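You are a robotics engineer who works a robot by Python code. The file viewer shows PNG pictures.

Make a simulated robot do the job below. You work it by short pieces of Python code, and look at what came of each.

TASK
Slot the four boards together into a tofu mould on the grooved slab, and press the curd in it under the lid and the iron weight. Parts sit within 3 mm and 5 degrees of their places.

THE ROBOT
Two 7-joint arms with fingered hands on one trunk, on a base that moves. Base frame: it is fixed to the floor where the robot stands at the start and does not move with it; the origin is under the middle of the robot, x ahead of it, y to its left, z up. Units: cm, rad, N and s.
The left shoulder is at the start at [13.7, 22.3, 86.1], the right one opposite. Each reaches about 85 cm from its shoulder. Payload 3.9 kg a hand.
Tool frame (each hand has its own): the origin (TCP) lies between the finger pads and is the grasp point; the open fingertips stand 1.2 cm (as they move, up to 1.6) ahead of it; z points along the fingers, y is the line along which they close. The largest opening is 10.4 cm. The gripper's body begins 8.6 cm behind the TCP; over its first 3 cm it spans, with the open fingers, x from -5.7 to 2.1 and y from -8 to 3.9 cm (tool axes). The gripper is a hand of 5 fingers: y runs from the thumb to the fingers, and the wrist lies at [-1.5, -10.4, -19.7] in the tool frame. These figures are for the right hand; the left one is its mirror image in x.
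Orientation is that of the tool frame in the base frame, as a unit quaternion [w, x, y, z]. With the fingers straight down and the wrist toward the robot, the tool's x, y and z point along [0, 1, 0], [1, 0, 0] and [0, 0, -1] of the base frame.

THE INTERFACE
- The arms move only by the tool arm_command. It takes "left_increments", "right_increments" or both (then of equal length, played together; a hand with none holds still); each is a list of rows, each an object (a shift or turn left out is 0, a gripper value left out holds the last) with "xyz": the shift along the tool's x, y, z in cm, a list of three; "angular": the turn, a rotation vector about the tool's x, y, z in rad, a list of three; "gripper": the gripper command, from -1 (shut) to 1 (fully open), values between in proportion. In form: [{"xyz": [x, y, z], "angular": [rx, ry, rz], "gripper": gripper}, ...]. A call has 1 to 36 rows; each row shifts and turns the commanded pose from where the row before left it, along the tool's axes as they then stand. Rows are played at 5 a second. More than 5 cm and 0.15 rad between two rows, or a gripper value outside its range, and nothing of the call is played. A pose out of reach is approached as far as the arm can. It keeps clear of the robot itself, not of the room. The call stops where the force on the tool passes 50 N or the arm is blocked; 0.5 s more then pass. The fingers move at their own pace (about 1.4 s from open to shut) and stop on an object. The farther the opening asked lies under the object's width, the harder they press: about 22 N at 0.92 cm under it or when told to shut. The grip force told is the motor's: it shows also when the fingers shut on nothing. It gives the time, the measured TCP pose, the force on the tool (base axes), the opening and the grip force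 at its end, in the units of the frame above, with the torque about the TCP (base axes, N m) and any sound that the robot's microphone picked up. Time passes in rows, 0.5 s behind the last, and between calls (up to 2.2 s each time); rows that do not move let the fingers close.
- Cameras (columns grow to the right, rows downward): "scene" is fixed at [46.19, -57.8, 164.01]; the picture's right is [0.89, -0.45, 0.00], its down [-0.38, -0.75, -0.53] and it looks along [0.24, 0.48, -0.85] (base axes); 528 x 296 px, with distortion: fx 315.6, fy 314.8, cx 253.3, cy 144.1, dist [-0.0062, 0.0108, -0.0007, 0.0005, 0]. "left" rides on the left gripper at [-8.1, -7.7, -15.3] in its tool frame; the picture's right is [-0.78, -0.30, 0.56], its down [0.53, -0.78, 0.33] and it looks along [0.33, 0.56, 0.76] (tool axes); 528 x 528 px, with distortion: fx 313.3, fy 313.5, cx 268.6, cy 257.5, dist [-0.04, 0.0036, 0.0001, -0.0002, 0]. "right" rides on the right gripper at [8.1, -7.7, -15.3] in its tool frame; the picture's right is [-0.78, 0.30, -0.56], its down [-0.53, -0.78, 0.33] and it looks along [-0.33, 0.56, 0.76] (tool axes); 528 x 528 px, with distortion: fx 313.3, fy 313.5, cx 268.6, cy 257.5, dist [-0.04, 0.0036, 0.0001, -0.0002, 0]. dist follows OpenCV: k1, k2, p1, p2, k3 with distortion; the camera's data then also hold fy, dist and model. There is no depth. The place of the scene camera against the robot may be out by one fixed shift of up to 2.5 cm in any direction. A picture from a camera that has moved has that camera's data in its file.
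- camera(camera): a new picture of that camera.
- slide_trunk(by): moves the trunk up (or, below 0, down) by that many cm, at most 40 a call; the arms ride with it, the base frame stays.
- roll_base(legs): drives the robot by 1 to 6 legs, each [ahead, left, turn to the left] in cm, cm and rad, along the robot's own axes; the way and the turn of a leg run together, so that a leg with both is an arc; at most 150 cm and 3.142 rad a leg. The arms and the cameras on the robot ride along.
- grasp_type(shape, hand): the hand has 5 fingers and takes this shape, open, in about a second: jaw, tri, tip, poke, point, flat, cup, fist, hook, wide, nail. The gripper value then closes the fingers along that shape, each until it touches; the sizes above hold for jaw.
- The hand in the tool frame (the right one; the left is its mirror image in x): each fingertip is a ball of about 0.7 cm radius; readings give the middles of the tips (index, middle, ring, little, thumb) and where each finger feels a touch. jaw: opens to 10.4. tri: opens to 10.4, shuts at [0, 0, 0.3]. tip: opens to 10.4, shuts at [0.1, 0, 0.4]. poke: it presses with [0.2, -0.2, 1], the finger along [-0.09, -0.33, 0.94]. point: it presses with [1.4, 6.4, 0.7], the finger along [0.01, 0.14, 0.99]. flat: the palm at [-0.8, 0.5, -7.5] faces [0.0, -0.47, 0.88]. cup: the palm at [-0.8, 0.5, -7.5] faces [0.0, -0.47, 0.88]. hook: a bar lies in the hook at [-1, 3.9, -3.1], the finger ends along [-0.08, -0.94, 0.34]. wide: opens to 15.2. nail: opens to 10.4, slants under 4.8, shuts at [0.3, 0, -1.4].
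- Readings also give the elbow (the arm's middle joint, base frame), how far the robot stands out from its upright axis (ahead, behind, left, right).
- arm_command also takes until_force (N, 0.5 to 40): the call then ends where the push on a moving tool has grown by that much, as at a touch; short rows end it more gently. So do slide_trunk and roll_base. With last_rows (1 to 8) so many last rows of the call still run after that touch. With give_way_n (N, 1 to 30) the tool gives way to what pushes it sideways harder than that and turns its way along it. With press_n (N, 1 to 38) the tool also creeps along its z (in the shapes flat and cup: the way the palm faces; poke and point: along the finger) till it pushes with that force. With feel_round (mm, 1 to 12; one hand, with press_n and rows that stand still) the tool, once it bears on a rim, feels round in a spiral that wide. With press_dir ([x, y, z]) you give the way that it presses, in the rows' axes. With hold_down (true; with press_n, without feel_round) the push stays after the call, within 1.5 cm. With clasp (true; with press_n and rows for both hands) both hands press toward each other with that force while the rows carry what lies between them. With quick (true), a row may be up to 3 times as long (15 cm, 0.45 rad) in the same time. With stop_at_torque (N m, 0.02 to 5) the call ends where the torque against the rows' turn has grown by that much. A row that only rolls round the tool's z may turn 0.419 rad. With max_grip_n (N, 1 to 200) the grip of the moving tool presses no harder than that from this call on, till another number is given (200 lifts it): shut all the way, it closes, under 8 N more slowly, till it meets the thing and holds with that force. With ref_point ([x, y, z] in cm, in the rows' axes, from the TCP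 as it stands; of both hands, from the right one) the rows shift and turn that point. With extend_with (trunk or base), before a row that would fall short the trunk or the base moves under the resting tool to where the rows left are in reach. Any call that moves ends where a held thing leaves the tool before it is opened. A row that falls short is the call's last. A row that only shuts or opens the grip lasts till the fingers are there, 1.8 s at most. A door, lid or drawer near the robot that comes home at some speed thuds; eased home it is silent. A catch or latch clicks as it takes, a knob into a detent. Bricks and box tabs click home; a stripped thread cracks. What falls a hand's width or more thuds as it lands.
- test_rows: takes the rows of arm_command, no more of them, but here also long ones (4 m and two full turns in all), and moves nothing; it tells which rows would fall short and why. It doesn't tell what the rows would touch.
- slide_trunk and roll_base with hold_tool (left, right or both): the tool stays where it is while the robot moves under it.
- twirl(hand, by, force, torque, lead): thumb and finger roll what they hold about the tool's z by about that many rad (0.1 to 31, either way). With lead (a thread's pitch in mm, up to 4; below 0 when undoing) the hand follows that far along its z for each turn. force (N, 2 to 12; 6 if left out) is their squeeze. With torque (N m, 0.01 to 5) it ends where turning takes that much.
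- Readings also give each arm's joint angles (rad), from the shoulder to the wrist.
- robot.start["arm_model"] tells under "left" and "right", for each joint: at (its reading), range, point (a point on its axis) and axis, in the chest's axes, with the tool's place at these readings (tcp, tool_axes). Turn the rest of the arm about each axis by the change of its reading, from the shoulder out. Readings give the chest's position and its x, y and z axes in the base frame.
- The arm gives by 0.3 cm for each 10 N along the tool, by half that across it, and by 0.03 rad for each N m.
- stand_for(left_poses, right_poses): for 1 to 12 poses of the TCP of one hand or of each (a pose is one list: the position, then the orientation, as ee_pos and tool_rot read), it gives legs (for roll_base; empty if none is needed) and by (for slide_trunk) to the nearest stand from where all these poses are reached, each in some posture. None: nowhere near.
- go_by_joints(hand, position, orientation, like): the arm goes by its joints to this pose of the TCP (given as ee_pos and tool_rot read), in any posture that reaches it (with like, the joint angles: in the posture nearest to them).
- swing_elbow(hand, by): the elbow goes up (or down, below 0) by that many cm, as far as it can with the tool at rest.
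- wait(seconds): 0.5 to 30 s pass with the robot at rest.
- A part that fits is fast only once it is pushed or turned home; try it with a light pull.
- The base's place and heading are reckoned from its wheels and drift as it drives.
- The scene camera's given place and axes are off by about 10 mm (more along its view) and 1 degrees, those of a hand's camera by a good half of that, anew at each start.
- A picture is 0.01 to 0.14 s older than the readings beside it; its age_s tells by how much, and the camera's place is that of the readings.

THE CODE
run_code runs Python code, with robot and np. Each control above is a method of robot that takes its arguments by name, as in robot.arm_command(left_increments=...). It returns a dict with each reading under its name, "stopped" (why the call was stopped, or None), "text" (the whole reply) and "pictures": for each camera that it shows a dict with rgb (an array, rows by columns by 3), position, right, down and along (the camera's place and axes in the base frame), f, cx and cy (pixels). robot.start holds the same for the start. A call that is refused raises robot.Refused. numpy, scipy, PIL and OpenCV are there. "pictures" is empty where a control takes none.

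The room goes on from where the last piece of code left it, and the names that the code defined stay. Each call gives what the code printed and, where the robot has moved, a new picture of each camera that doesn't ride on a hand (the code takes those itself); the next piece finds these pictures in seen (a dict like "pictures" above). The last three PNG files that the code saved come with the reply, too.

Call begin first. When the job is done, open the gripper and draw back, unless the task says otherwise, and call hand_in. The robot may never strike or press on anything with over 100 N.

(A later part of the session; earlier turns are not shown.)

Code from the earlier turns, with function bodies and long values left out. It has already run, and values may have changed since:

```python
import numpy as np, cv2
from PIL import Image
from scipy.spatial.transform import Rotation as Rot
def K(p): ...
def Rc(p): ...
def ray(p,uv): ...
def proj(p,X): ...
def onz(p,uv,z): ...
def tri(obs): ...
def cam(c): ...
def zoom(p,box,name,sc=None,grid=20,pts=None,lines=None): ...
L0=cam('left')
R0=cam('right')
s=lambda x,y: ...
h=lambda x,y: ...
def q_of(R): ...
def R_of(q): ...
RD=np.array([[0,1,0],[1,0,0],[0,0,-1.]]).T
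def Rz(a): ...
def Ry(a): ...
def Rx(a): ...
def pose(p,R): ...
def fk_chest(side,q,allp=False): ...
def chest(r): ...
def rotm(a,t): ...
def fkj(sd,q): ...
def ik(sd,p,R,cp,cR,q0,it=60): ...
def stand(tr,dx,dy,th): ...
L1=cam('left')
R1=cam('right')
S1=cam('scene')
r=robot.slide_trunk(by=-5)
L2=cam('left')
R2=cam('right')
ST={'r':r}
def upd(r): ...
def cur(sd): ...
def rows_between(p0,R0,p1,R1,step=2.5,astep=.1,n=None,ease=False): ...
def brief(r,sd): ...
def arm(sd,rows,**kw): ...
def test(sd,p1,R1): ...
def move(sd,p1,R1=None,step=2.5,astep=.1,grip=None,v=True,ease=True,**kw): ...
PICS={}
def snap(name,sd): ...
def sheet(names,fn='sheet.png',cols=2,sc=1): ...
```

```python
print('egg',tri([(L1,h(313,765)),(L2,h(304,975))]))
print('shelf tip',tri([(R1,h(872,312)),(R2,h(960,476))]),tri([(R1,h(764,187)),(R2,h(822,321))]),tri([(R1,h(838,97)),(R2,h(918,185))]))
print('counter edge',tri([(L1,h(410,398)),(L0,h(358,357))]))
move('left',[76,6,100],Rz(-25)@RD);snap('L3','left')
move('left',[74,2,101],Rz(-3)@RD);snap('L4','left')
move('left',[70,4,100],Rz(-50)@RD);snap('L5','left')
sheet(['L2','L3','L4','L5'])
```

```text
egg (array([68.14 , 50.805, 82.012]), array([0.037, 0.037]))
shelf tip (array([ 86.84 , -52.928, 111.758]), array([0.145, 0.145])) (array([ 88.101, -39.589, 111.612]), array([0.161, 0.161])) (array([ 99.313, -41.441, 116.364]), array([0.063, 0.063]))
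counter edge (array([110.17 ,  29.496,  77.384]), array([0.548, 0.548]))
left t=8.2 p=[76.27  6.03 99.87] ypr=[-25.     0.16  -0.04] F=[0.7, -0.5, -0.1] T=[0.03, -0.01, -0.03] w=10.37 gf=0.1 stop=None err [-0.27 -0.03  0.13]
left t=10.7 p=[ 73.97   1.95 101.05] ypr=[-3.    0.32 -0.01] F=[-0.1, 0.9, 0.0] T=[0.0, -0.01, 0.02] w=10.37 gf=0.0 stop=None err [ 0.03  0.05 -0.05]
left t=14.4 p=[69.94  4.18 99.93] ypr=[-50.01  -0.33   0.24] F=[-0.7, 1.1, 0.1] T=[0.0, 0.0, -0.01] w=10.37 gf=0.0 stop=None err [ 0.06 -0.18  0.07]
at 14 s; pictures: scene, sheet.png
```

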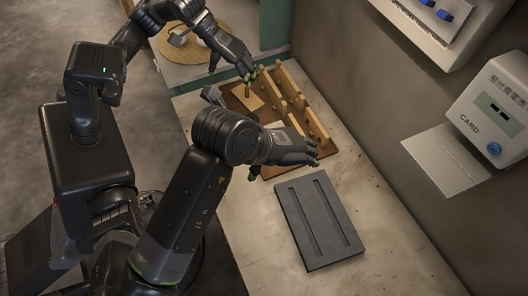

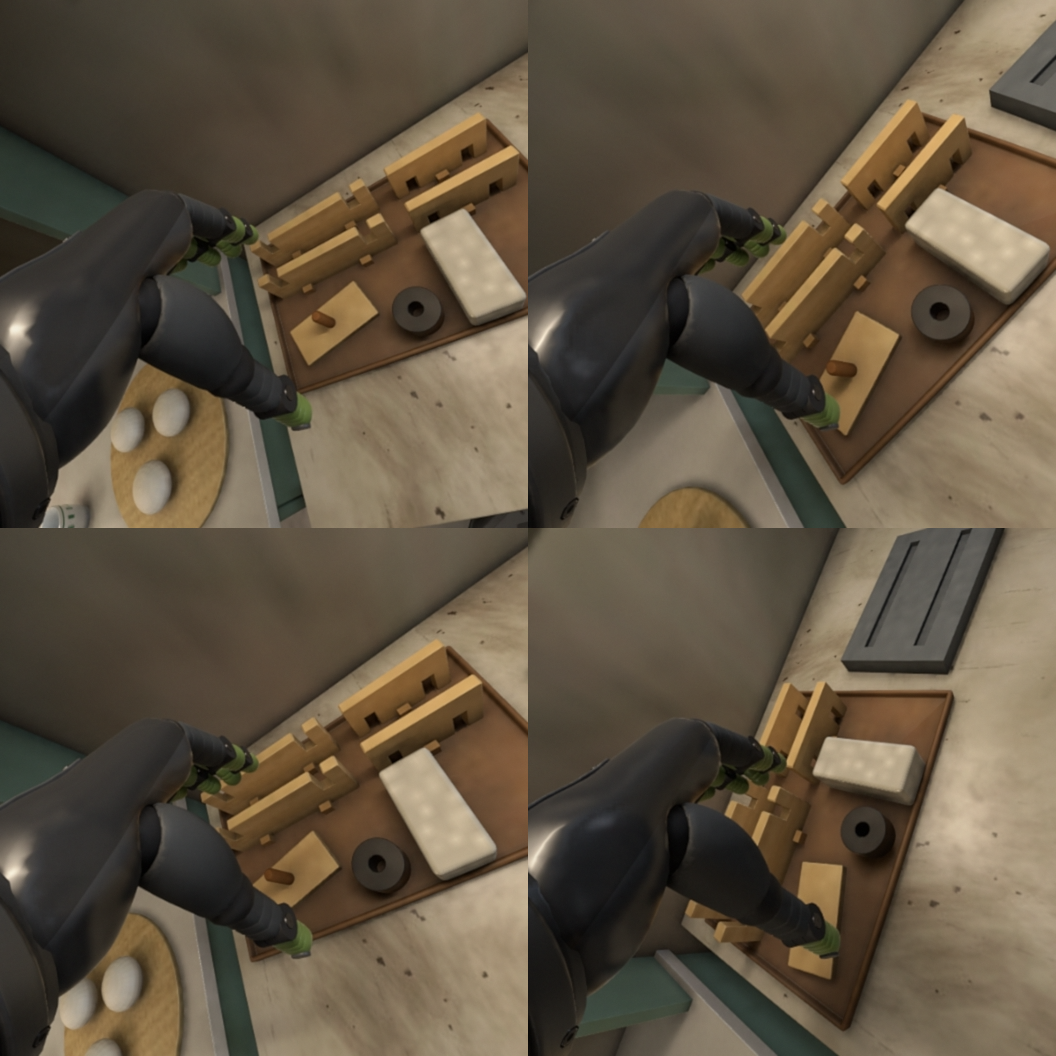

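```python
move('left',[58,30,106],Rz(-30)@RD)
views=[('R3',[72,-42,95],-9),('R4',[70,-46,93],20),('R5',[70,-40,93],-35),('R6',[72,-30,96],45),('R7',[74,-38,97],81)]
for n,p,y in views:
    t=test('right',p,Rz(y)@RD)
    if not t.startswith('every'): print(n,t); continue
    move('right',p,Rz(y)@RD);snap(n,'right'); print(ST['r']['right_joint angles'],ST['r']['right_elbow'])
sheet([n for n in ['R2','R3','R4','R5','R6','R7'] if n in PICS],cols=3)
```

```text
left t=18.3 p=[ 58.06  29.96 105.98] ypr=[-30.15  -0.03  -0.41] F=[0.7, -0.9, 0.2] T=[0.0, 0.0, 0.02] w=10.37 gf=0.0 stop=None err [-0.06  0.04  0.02]
right t=21.8 p=[ 71.93 -41.8   94.93] ypr=[-8.92  0.09  0.07] F=[0.4, -0.2, 0.2] T=[-0.02, -0.01, 0.0] w=10.36 gf=0.0 stop=None err [ 0.07 -0.2   0.07]
[0.243, 2.019, 0.431, 1.716, 1.77, -1.206, 0.499] [32.96, -49.21, 107.55]
right t=24.1 p=[ 69.88 -46.16  93.07] ypr=[19.95  0.09 -0.07] F=[-0.5, -0.1, 0.3] T=[0.0, -0.02, 0.02] w=10.36 gf=0.1 stop=None err [ 0.12  0.16 -0.07]
[0.225, 1.826, 0.496, 1.534, 1.988, -1.306, -0.253] [32.05, -51.79, 101.77]
right t=27.1 p=[ 70.02 -39.97  93.1 ] ypr=[-35.08   0.31   0.16] F=[-0.1, -0.2, -0.3] T=[0.03, -0.02, 0.0] w=10.36 gf=0.1 stop=None err [-0.02 -0.03 -0.1 ]
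[0.257, 2.122, 0.379, 1.899, 1.595, -1.323, 1.148] [32.85, -47.97, 110.26]
right t=31.0 p=[ 72.12 -30.07  95.84] ypr=[45.08  0.11 -0.04] F=[-0.6, -1.0, 0.7] T=[0.01, 0.01, -0.02] w=10.36 gf=0.1 stop=None err [-0.12  0.07  0.16]
[-0.093, 2.075, 0.787, 1.614, 2.288, -1.208, -0.401] [37.79, -48.34, 107.87]
right t=33.7 p=[ 73.91 -37.95  97.07] ypr=[81.28 -0.12 -0.11] F=[0.3, 0.0, 0.3] T=[0.02, 0.0, 0.0] w=10.36 gf=0.1 stop=None err [ 0.09 -0.05 -0.07]
[-0.414, 2.22, 0.948, 0.974, 2.573, -1.74, -1.302] [44.78, -45.11, 107.35]
at 34 s; pictures: scene, sheet.png
```

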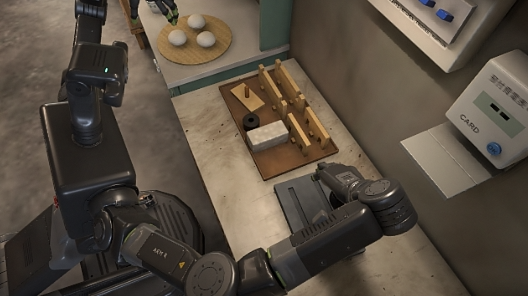

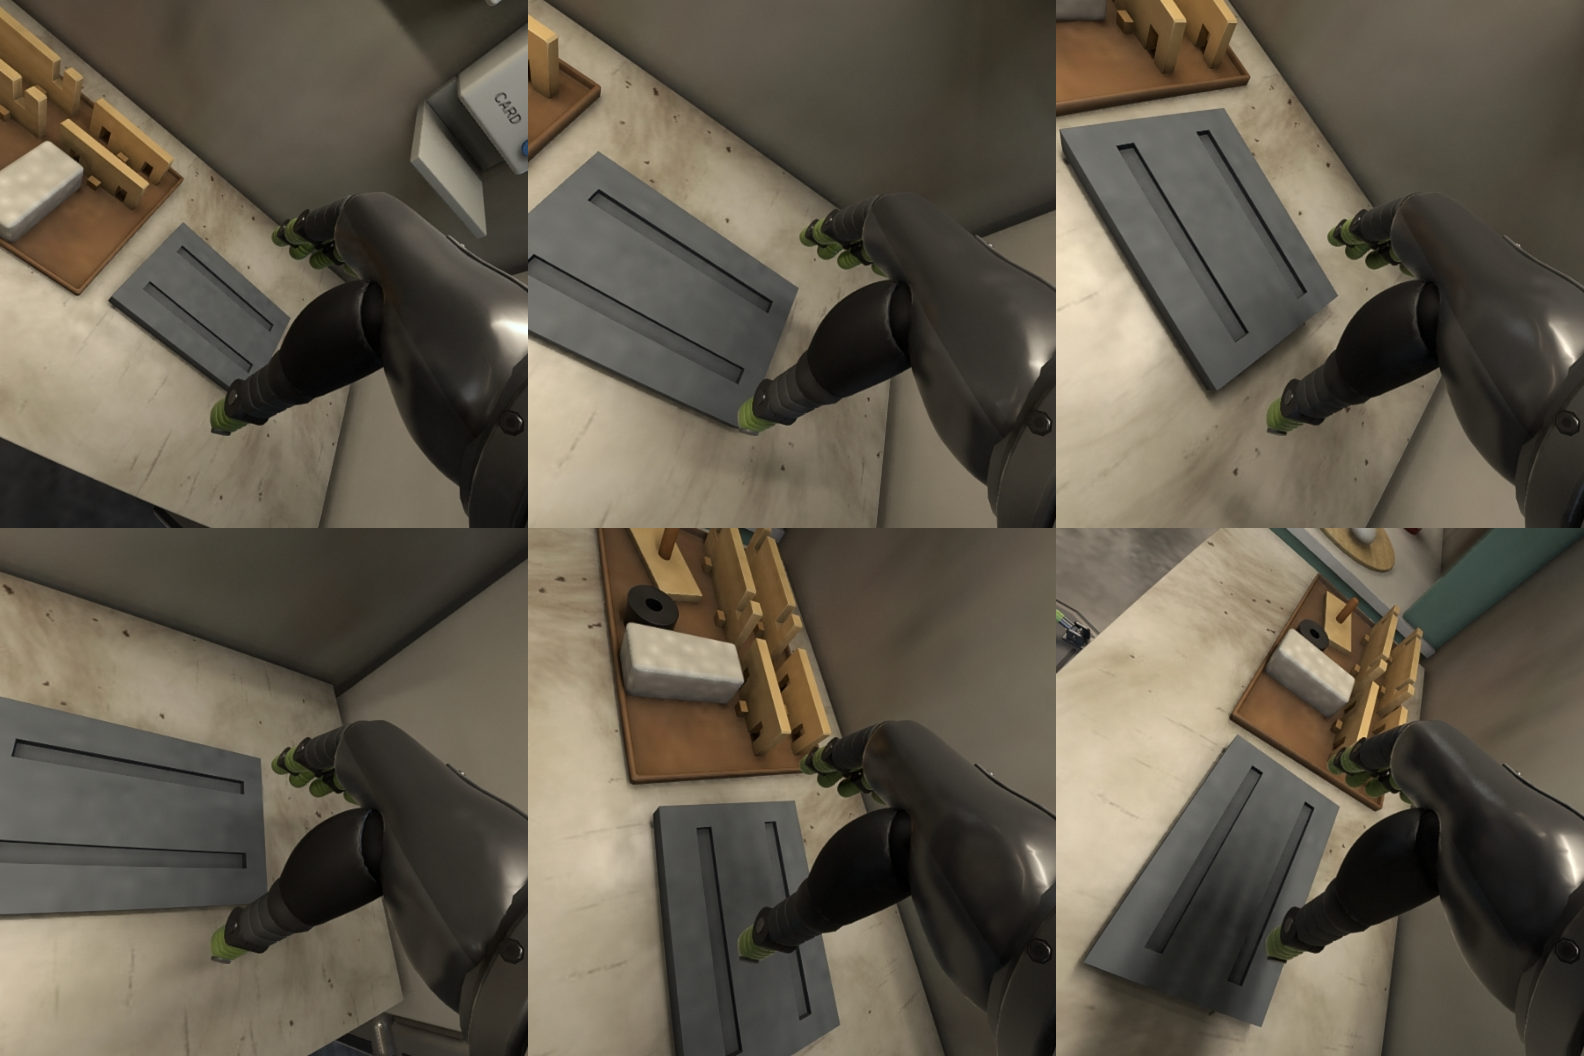

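```python
views=[('R8',[78,-16,97],45),('R9',[80,-20,95],0),('R10',[82,-6,97],15),('R11',[82,0,97],-5),('R12',[76,2,96],-25),('R13',[74,-4,95],60)]
for n,p,y in views:
    t=test('right',p,Rz(y)@RD)
    if not t.startswith('every'): print(n,t); continue
    move('right',p,Rz(y)@RD);snap(n,'right'); print(ST['r']['right_joint angles'],ST['r']['right_elbow'])
sheet([n for n in ['R8','R9','R10','R11','R12','R13'] if n in PICS],cols=3)
```

```text
right t=37.3 p=[ 78.21 -16.19  96.89] ypr=[44.61 -0.11  0.04] F=[0.4, -0.1, 0.1] T=[0.04, -0.01, 0.0] w=10.36 gf=0.1 stop=None err [-0.21  0.19  0.11]
[-0.333, 2.416, 0.967, 1.515, 2.3, -1.031, -0.185] [45.92, -40.79, 112.41]
right t=39.9 p=[ 79.85 -19.91  95.  ] ypr=[-0.16  0.32 -0.49] F=[0.9, 0.5, 0.3] T=[0.01, 0.02, -0.03] w=10.36 gf=0.1 stop=None err [ 0.15 -0.09  0.  ]
[-0.251, 2.454, 0.89, 1.658, 1.799, -1.098, 0.824] [45.25, -39.74, 114.02]
R10 right hand would fall short: row 4 (row 4: joint 2 at its end (1 is at the shoulder); short by 3.8 cm and 0.07 rad; another posture of the arm reaches the last pose; with extend_with the robot looks for a place from which the rows are in reach)
right fingertips at the last pose, as now bent (base frame): [[87.4, -3.9, 96.7], [87.9, -5.5, 96.6], [88.4, -7.1, 97.0], [88.6, -8.6, 98.9], [76.2, -7.5, 96.8]]
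R11 right hand would fall short: row 3, 4, 5, 6 (row 3: joint 2 at its end (1 is at the shoulder); short by 1.3 cm and 0.0 rad; another posture of the arm reaches the last pose; with extend_with the robot looks for a place from which the rows are in reach)
right fingertips at the last pose, as now bent (base frame): [[87.8, 0.1, 96.7], [87.7, -1.6, 96.6], [87.6, -3.3, 97.0], [87.2, -4.7, 98.9], [76.1, 0.5, 96.8]]
R12 right hand would fall short: row 3, 4, 5, 6 (row 3: joint 2 at its end (1 is at the shoulder); short by 2.1 cm and 0.035 rad; another posture of the arm reaches the last pose; with extend_with the robot looks for a place from which the rows are in reach)
right fingertips at the last pose, as now bent (base frame): [[81.5, 0.1, 95.7], [80.8, -1.5, 95.6], [80.1, -3.0, 96.0], [79.3, -4.3, 97.9], [70.6, 4.5, 95.8]]
right t=43.0 p=[73.92 -3.91 95.03] ypr=[60.09 -0.42 -0.24] F=[0.1, 0.0, -1.1] T=[0.05, 0.0, -0.04] w=10.36 gf=0.1 stop=None err [ 0.08 -0.09 -0.03]
[-0.517, 2.531, 1.281, 1.623, 2.197, -1.026, -0.105] [50.8, -37.52, 110.56]
at 43 s; pictures: scene, sheet.png
```

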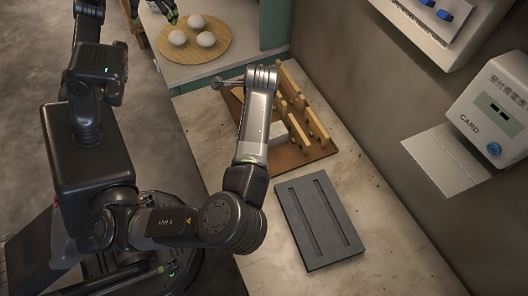

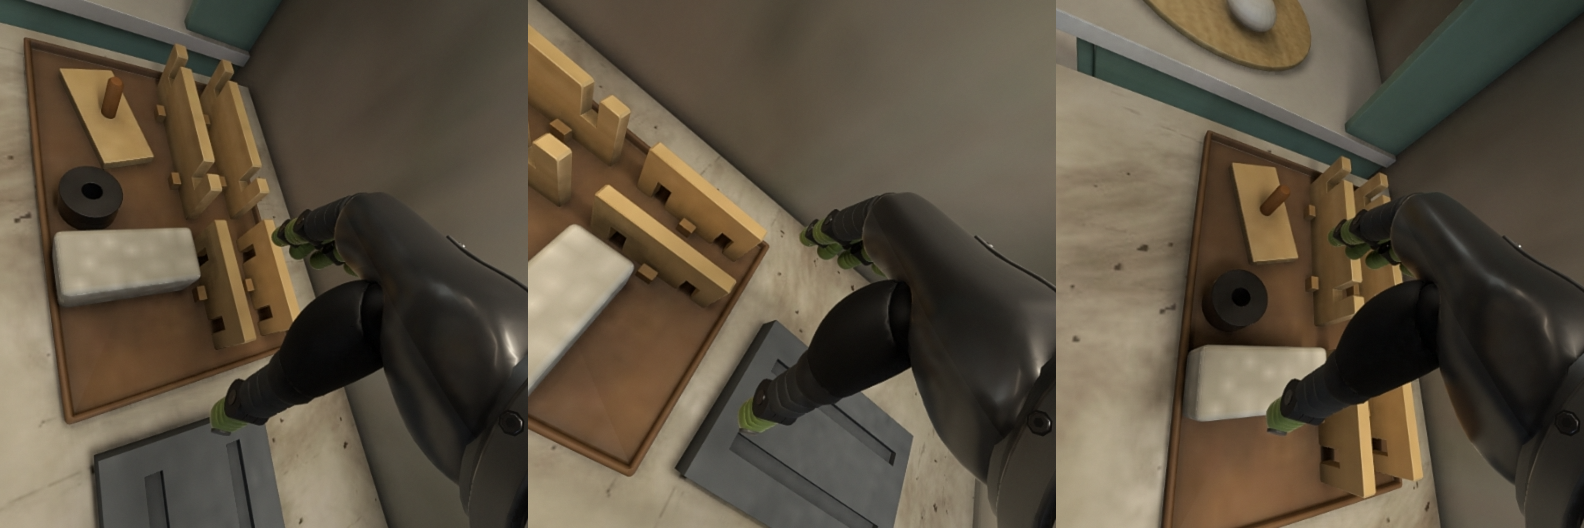

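```python
zoom(PICS['R9'],(0,20,260,330),'a.png',4,20)
zoom(PICS['R8'],(40,30,310,360),'b.png',4,20)
zoom(PICS['L4'],(190,100,510,380),'c.png',4,20)
```

```text
at 43 s; pictures: a.png, b.png, c.png
```

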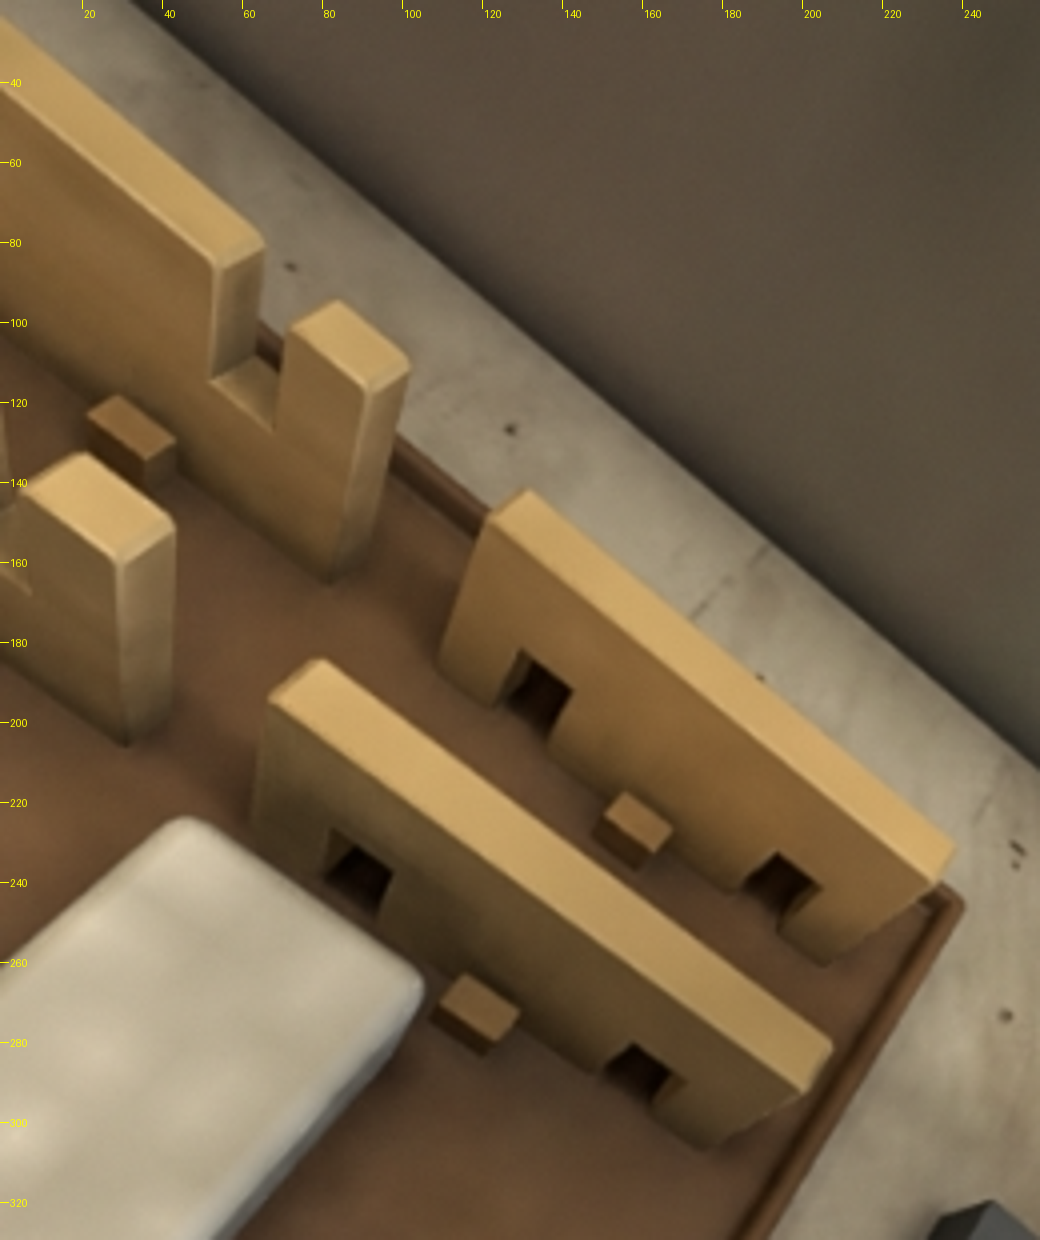

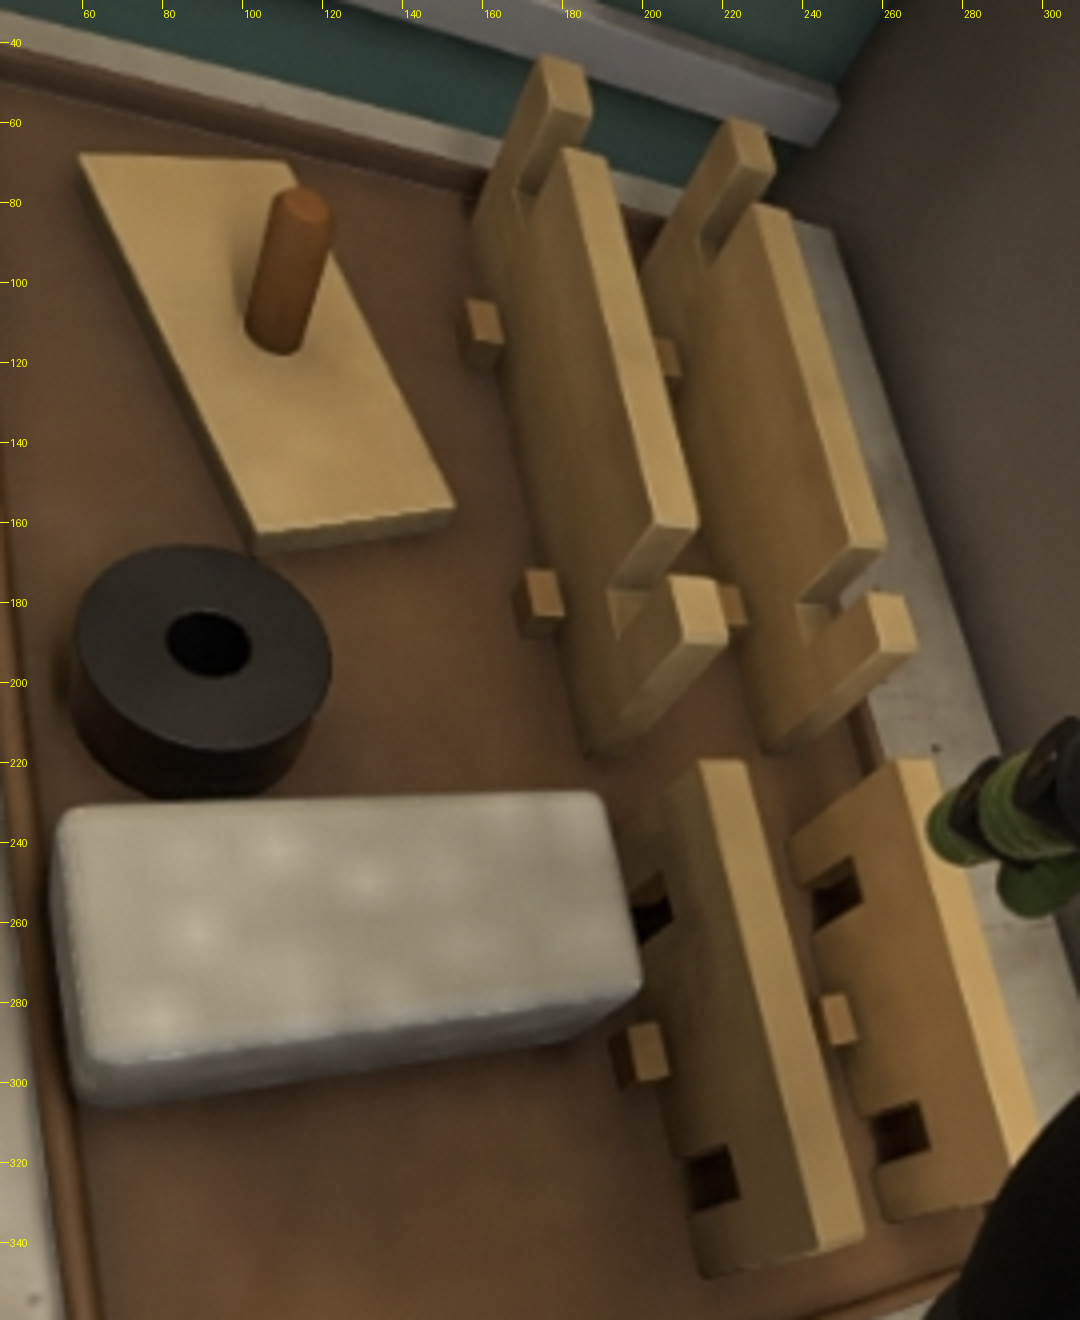

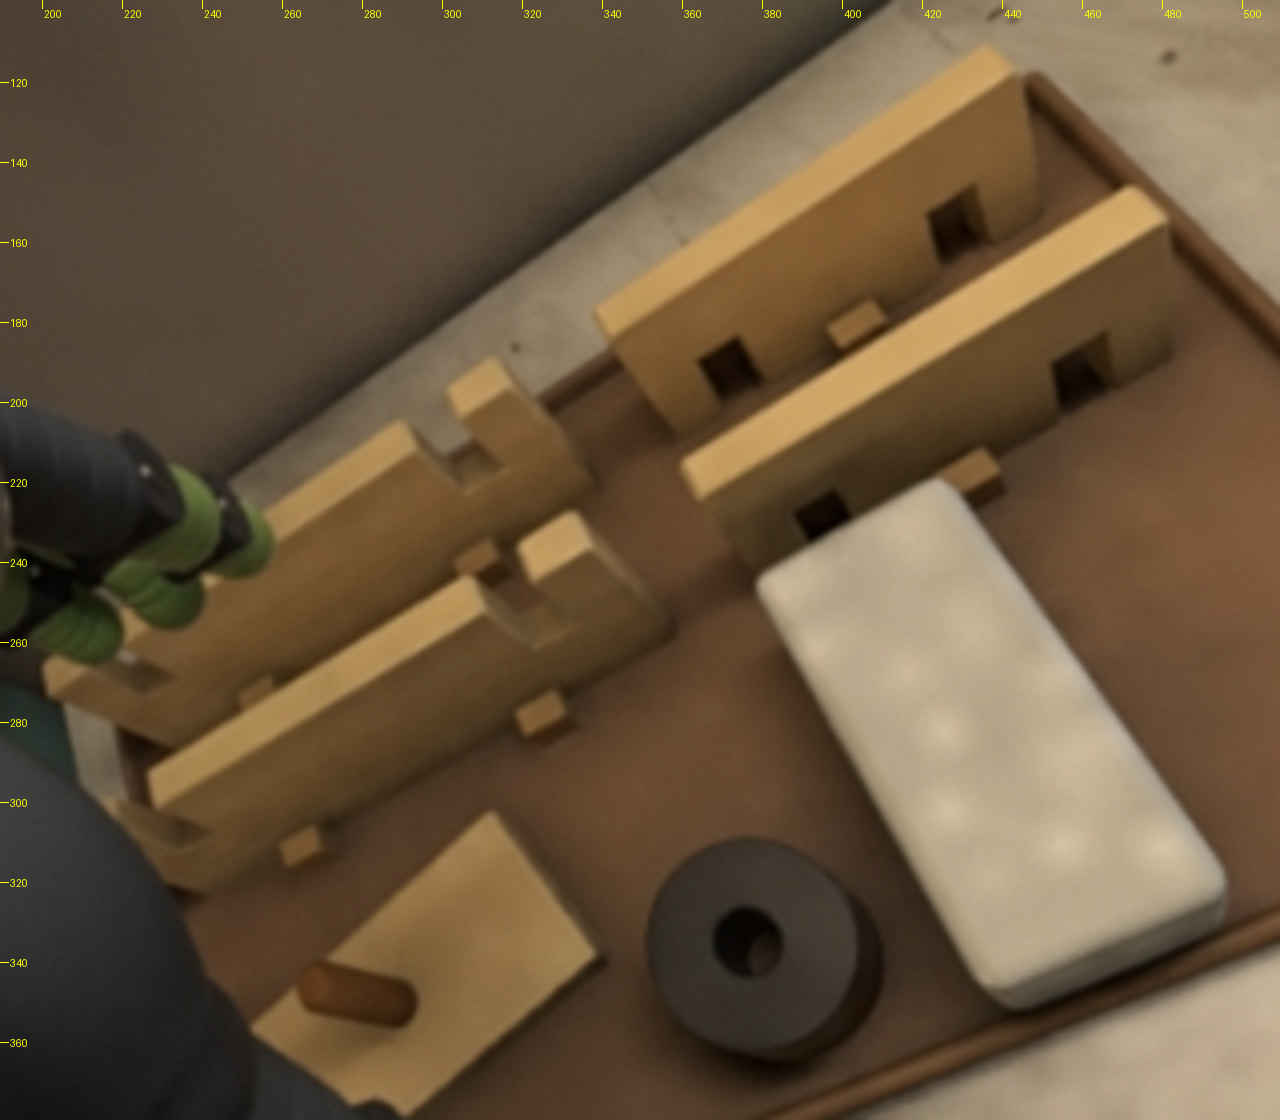

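```python
A_=lambda x,y:(PICS['R9'],(0+x/4-.5,20+y/4-.5))
B_=lambda x,y:(PICS['R8'],(40+x/4-.5,30+y/4-.5))
C_=lambda x,y:(PICS['L4'],(190+x/4-.5,100+y/4-.5))
pts={'s1 top near L':[A_(268,700),B_(698,762),C_(703,500)],
's1 top far L':[A_(320,657),B_(744,760),C_(680,463)],
's1 top near R':[A_(804,1093),B_(820,1247),C_(1168,219)],
's1 top far R':[A_(834,1045),B_(866,1236),C_(1133,183)],
's1 bot near R':[A_(706,1150),B_(703,1278),C_(1173,355)],
's1 slotR top a':[A_(634,1043),B_(728,1146),C_(1052,362)],
's1 slotR top b':[A_(688,1082),B_(740,1197),C_(1108,331)],
's1 slotL top a':[A_(332,828),B_(662,873),C_(793,515)],
's1 slotL top b':[A_(396,872),B_(673,920),C_(836,489)],
's2 top near L':[A_(487,519),B_(891,760),C_(612,343)],
's2 top near R':[A_(932,886),C_(1018,73)],
's2 top far R':[A_(957,848),C_(991,43)],
'l1 top near R':[A_(118,562),B_(685,647),C_(596,547)],
'l1 top far R':[A_(177,522),B_(728,643),C_(573,510)],
'l1 post near':[A_(20,493),B_(668,577),C_(535,584)],
'l1 mid near R':[B_(654,528),C_(490,612)],
'l1 mid near L':[B_(563,149),C_(156,812)],
'l1 bot near R':[A_(127,747),B_(587,758),C_(680,630)],
'l1 slot bot':[B_(609,592),C_(536,648)],
'l2 top near R':[A_(368,393),B_(883,653),C_(515,395)],
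'l2 top near L':[B_(727,119),C_(52,700)],
'lid far R':[B_(456,506),C_(492,811)],
'lid near R':[B_(256,532),C_(600,954)],
'lid far L':[B_(286,161),C_(250,1028)],
'peg top':[B_(305,205),C_(315,985)],
'weight':[B_(208,644),C_(748,942)],
'curd far L':[A_(182,812),B_(598,790),C_(753,582)],
'curd far R':[A_(428,985),B_(642,987),C_(942,474)],
'curd near L':[B_(58,810),C_(995,998)],
'curd near R':[B_(90,1066),C_(1232,885)],
}
for k,v in pts.items(): print(k,*tri(v))
zoom(PICS['R4'],(0,90,300,410),'a.png',4,20)
zoom(PICS['R7'],(20,190,300,510),'b.png',4,20)
```

```text
s1 top near L [83.853 -5.382 86.202] [0.067 0.275 0.212]
s1 top far L [85.202 -5.491 86.212] [0.043 0.274 0.231]
s1 top near R [ 82.684 -17.739  86.095] [0.053 0.281 0.249]
s1 top far R [ 84.078 -17.922  85.976] [0.059 0.295 0.292]
s1 bot near R [ 82.869 -17.804  79.347] [0.09  0.346 0.261]
s1 slotR top a [ 83.162 -14.653  82.549] [0.088 0.303 0.27 ]
s1 slotR top b [ 82.828 -16.033  82.904] [0.083 0.301 0.235]
s1 slotL top a [83.809 -7.066 82.716] [0.091 0.292 0.227]
s1 slotL top b [83.762 -8.45  82.568] [0.076 0.31  0.241]
s2 top near L [90.131 -5.965 86.088] [0.11  0.312 0.207]
s2 top near R [ 88.106 -17.889  87.376] [0.071 0.071]
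s2 top far R [ 89.226 -17.975  87.602] [0.077 0.077]
l1 top near R [84.253 -2.391 86.82 ] [0.125 0.293 0.205]
l1 top far R [85.528 -2.464 86.938] [0.07  0.326 0.257]
l1 post near [84.368 -0.504 86.914] [0.065 0.263 0.209]
l1 mid near R [84.396  0.957 86.997] [0.245 0.245]
l1 mid near L [85.607 13.352 87.154] [0.209 0.209]
l1 bot near R [84.076 -2.463 80.208] [0.051 0.311 0.26 ]
l1 slot bot [84.471  1.013 83.73 ] [0.269 0.269]
l2 top near R [90.689 -2.843 86.54 ] [0.112 0.15  0.053]
l2 top near L [91.928 15.911 87.345] [0.168 0.168]
lid far R [81.912  5.259 81.463] [0.269 0.269]
lid near R [76.268  4.222 81.677] [0.284 0.284]
lid far L [79.095 14.587 83.921] [0.339 0.339]
peg top [78.159 10.598 86.382] [0.28 0.28]
weight [74.039  0.111 83.401] [0.292 0.292]
curd far L [81.84  -5.157 84.496] [0.057 0.301 0.247]
curd far R [ 81.205 -10.438  84.711] [0.068 0.329 0.264]
curd near L [70.09  -4.163 84.732] [0.194 0.194]
curd near R [69.69  -9.392 84.742] [0.315 0.315]
at 43 s; pictures: a.png, b.png
```

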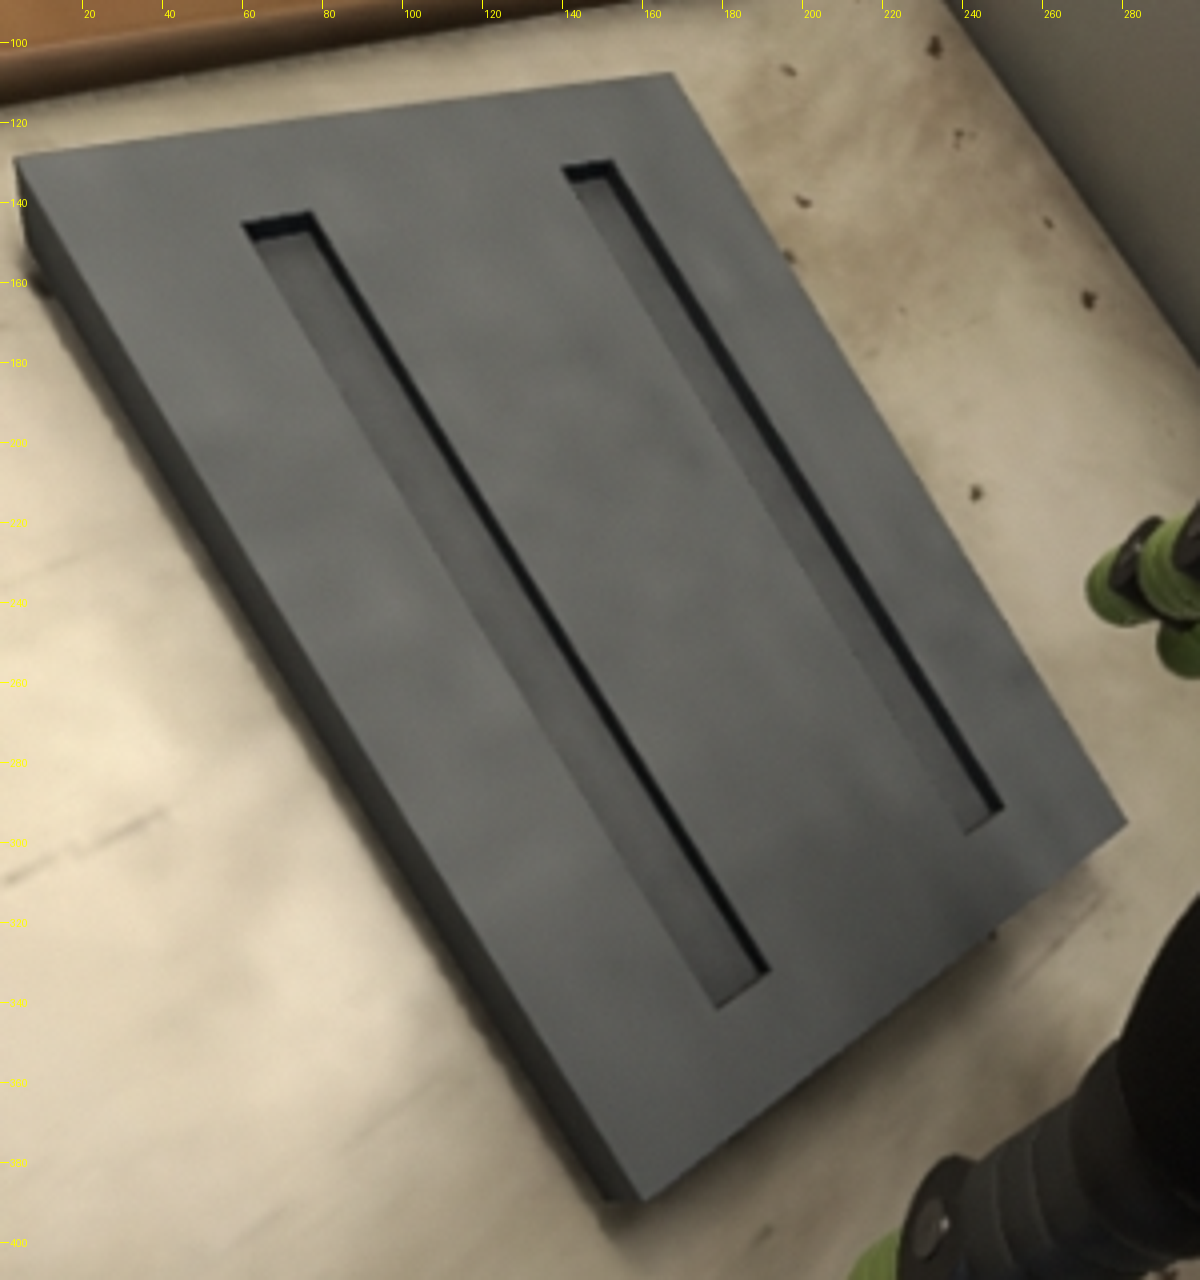

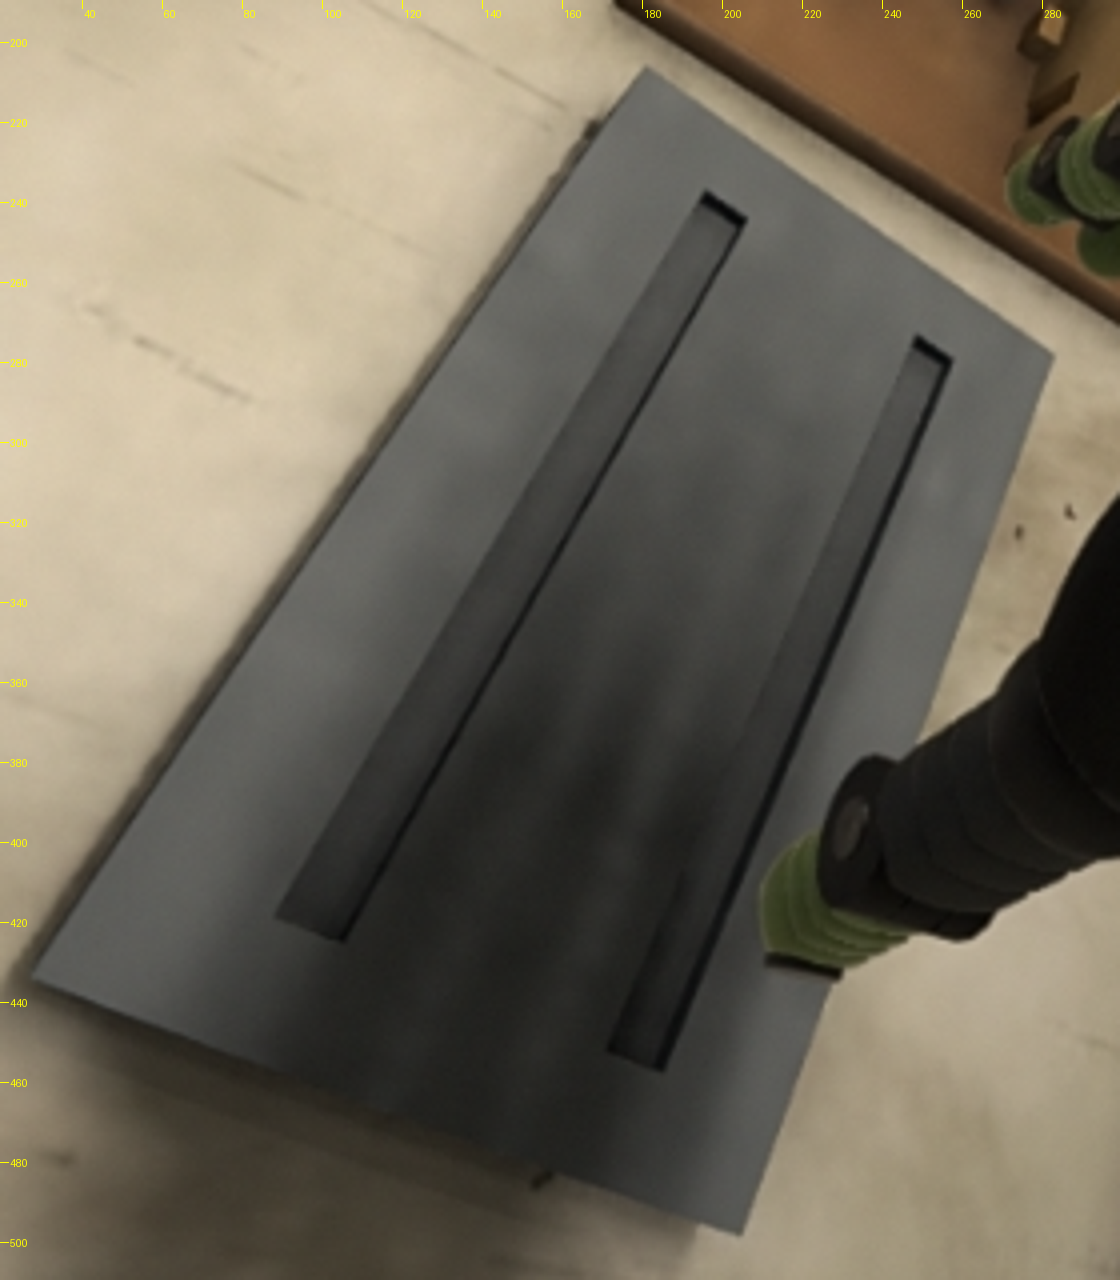

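```python
A_=lambda x,y:(PICS['R4'],(0+x/4-.5,90+y/4-.5))
B_=lambda x,y:(PICS['R7'],(20+x/4-.5,190+y/4-.5))
pts={'NL':[A_(14,157),B_(646,65)],'FL':[A_(673,72),B_(1055,355)],'NR':[A_(643,1202),B_(32,978)],'FR':[A_(1129,822),B_(742,1236)],
'g1NL':[A_(241,223),B_(705,190)],'g1FL':[A_(313,210),B_(748,218)],'g1NR':[A_(716,1010),B_(275,916)],'g1FR':[A_(772,970),B_(345,943)],
'g2NL':[A_(561,166),B_(916,334)],'g2FL':[A_(613,158),B_(954,359)],'g2NR':[A_(964,836),B_(607,1050)],'g2FR':[A_(1005,808),B_(664,1073)],
'g1botFL':[A_(312,233),B_(741,230)]}
for k,v in pts.items(): print(k,*tri(v))
# check nominal camera vs tool pose
for n in ['R4','R7','L4']:
    p=PICS[n];sd=p['side'];tp=np.array(p['rd'][sd+'_ee_pos']);tR=R_of(p['rd'][sd+'_tool_rot'])
    print(tR.T@(p['position']-tp),(Rc(p)@tR).ravel())
```

```text
NL [ 69.023 -23.581  82.378] [0.14 0.14]
FL [ 83.948 -26.197  82.296] [0.192 0.192]
NR [ 65.043 -47.051  81.14 ] [0.163 0.163]
FR [ 80.181 -49.621  81.64 ] [0.189 0.189]
g1NL [ 71.774 -26.277  82.235] [0.167 0.167]
g1FL [ 73.099 -26.663  82.502] [0.155 0.155]
g1NR [ 68.595 -45.281  81.419] [0.155 0.155]
g1FR [ 70.029 -45.5    81.582] [0.155 0.155]
g2NL [ 79.019 -27.623  82.351] [0.205 0.205]
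g2FL [ 80.389 -27.903  82.413] [0.189 0.189]
g2NR [ 76.126 -46.593  81.307] [0.158 0.158]
g2FR [ 77.491 -46.834  81.49 ] [0.162 0.162]
g1botFL [ 73.354 -26.428  81.268] [0.134 0.134]
[  8.07   -7.739 -15.327] [-0.777  0.296 -0.555 -0.535 -0.775  0.335 -0.331  0.557  0.761]
[  8.052  -7.509 -15.181] [-0.778  0.293 -0.556 -0.531 -0.78   0.332 -0.336  0.553  0.762]
[ -8.076  -7.784 -15.185] [-0.775 -0.295  0.558  0.536 -0.775  0.335  0.334  0.559  0.759]
at 43 s; pictures: none, as the robot has not moved
```

```python
print(PICS['R13']['position'],PICS['R13']['along'],PICS['R13']['rd']['right_ee_pos'])
for i in range(3):
    r=upd(robot.wait(seconds=.5)); p=cam('right'); tp,tR=cur('right')
    print(r['time'],tp,r['right_tool_rot'],p['position'],p['along'],tR.T@(p['position']-tp),r['right_joint angles'])
for n,p in PICS.items():
    sd=p['side'];tp=np.array(p['rd'][sd+'_ee_pos']);tR=R_of(p['rd'][sd+'_tool_rot'])
    cp,cR=chest(p['rd']); x,R=fk_chest(sd,p['rd'][sd+'_joint angles'])
    print(n,tR.T@(p['position']-tp),(Rc(p)@tR)[2], cp+cR@x-tp)
print(robot.camera(camera='right')['text'])
```

```text
[ 62.96  -6.46 110.15] [ 0.572  0.318 -0.756] [73.92, -3.91, 95.03]
43.5 [73.93 -3.93 95.02] [0.003, 0.259, 0.966, 0.003] [ 62.98  -6.47 110.14] [ 0.572  0.318 -0.756] [  8.146  -7.566 -15.211] [-0.517, 2.531, 1.279, 1.623, 2.197, -1.026, -0.105]
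44.0 [73.93 -3.94 95.02] [0.003, 0.259, 0.966, 0.003] [ 62.98  -6.48 110.15] [ 0.572  0.318 -0.756] [  8.146  -7.566 -15.221] [-0.517, 2.531, 1.279, 1.623, 2.197, -1.026, -0.103]
44.5 [73.93 -3.94 95.03] [0.003, 0.259, 0.966, 0.003] [ 62.98  -6.48 110.15] [ 0.572  0.318 -0.756] [  8.146  -7.566 -15.211] [-0.517, 2.531, 1.279, 1.623, 2.197, -1.026, -0.103]
L2 [ -8.039  -7.516 -15.193] [0.333 0.557 0.761] [-0.182  0.049  0.084]
R2 [  8.177  -7.683 -15.327] [-0.334  0.555  0.762] [-0.316  0.114  0.142]
L3 [ -7.968  -7.784 -15.404] [0.332 0.555 0.763] [-0.329  0.258  0.287]
L4 [ -8.076  -7.784 -15.185] [0.334 0.559 0.759] [-0.41   0.275  0.11 ]
L5 [ -7.972  -7.618 -15.219] [0.333 0.556 0.761] [-0.239  0.043  0.083]
R3 [  8.059  -7.49  -15.368] [-0.333  0.557  0.76 ] [-0.266 -0.035  0.324]
R4 [  8.07   -7.739 -15.327] [-0.331  0.557  0.761] [-0.373  0.093  0.21 ]
R5 [  8.116  -7.534 -15.248] [-0.334  0.557  0.76 ] [-0.371 -0.03   0.133]
R6 [  8.152  -7.76  -15.262] [-0.337  0.556  0.76 ] [-0.393  0.05   0.19 ]
R7 [  8.052  -7.509 -15.181] [-0.336  0.553  0.762] [-0.353  0.254  0.181]
R8 [  8.184  -7.586 -15.338] [-0.333  0.554  0.762] [-0.386 -0.016  0.225]
R9 [  8.189  -7.65  -15.267] [-0.334  0.555  0.762] [-0.241  0.238  0.232]
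R13 [  8.165  -7.564 -15.211] [-0.334  0.556  0.762] [-0.186  0.194  0.23 ]
taken
at 45 s; pictures: scene
```

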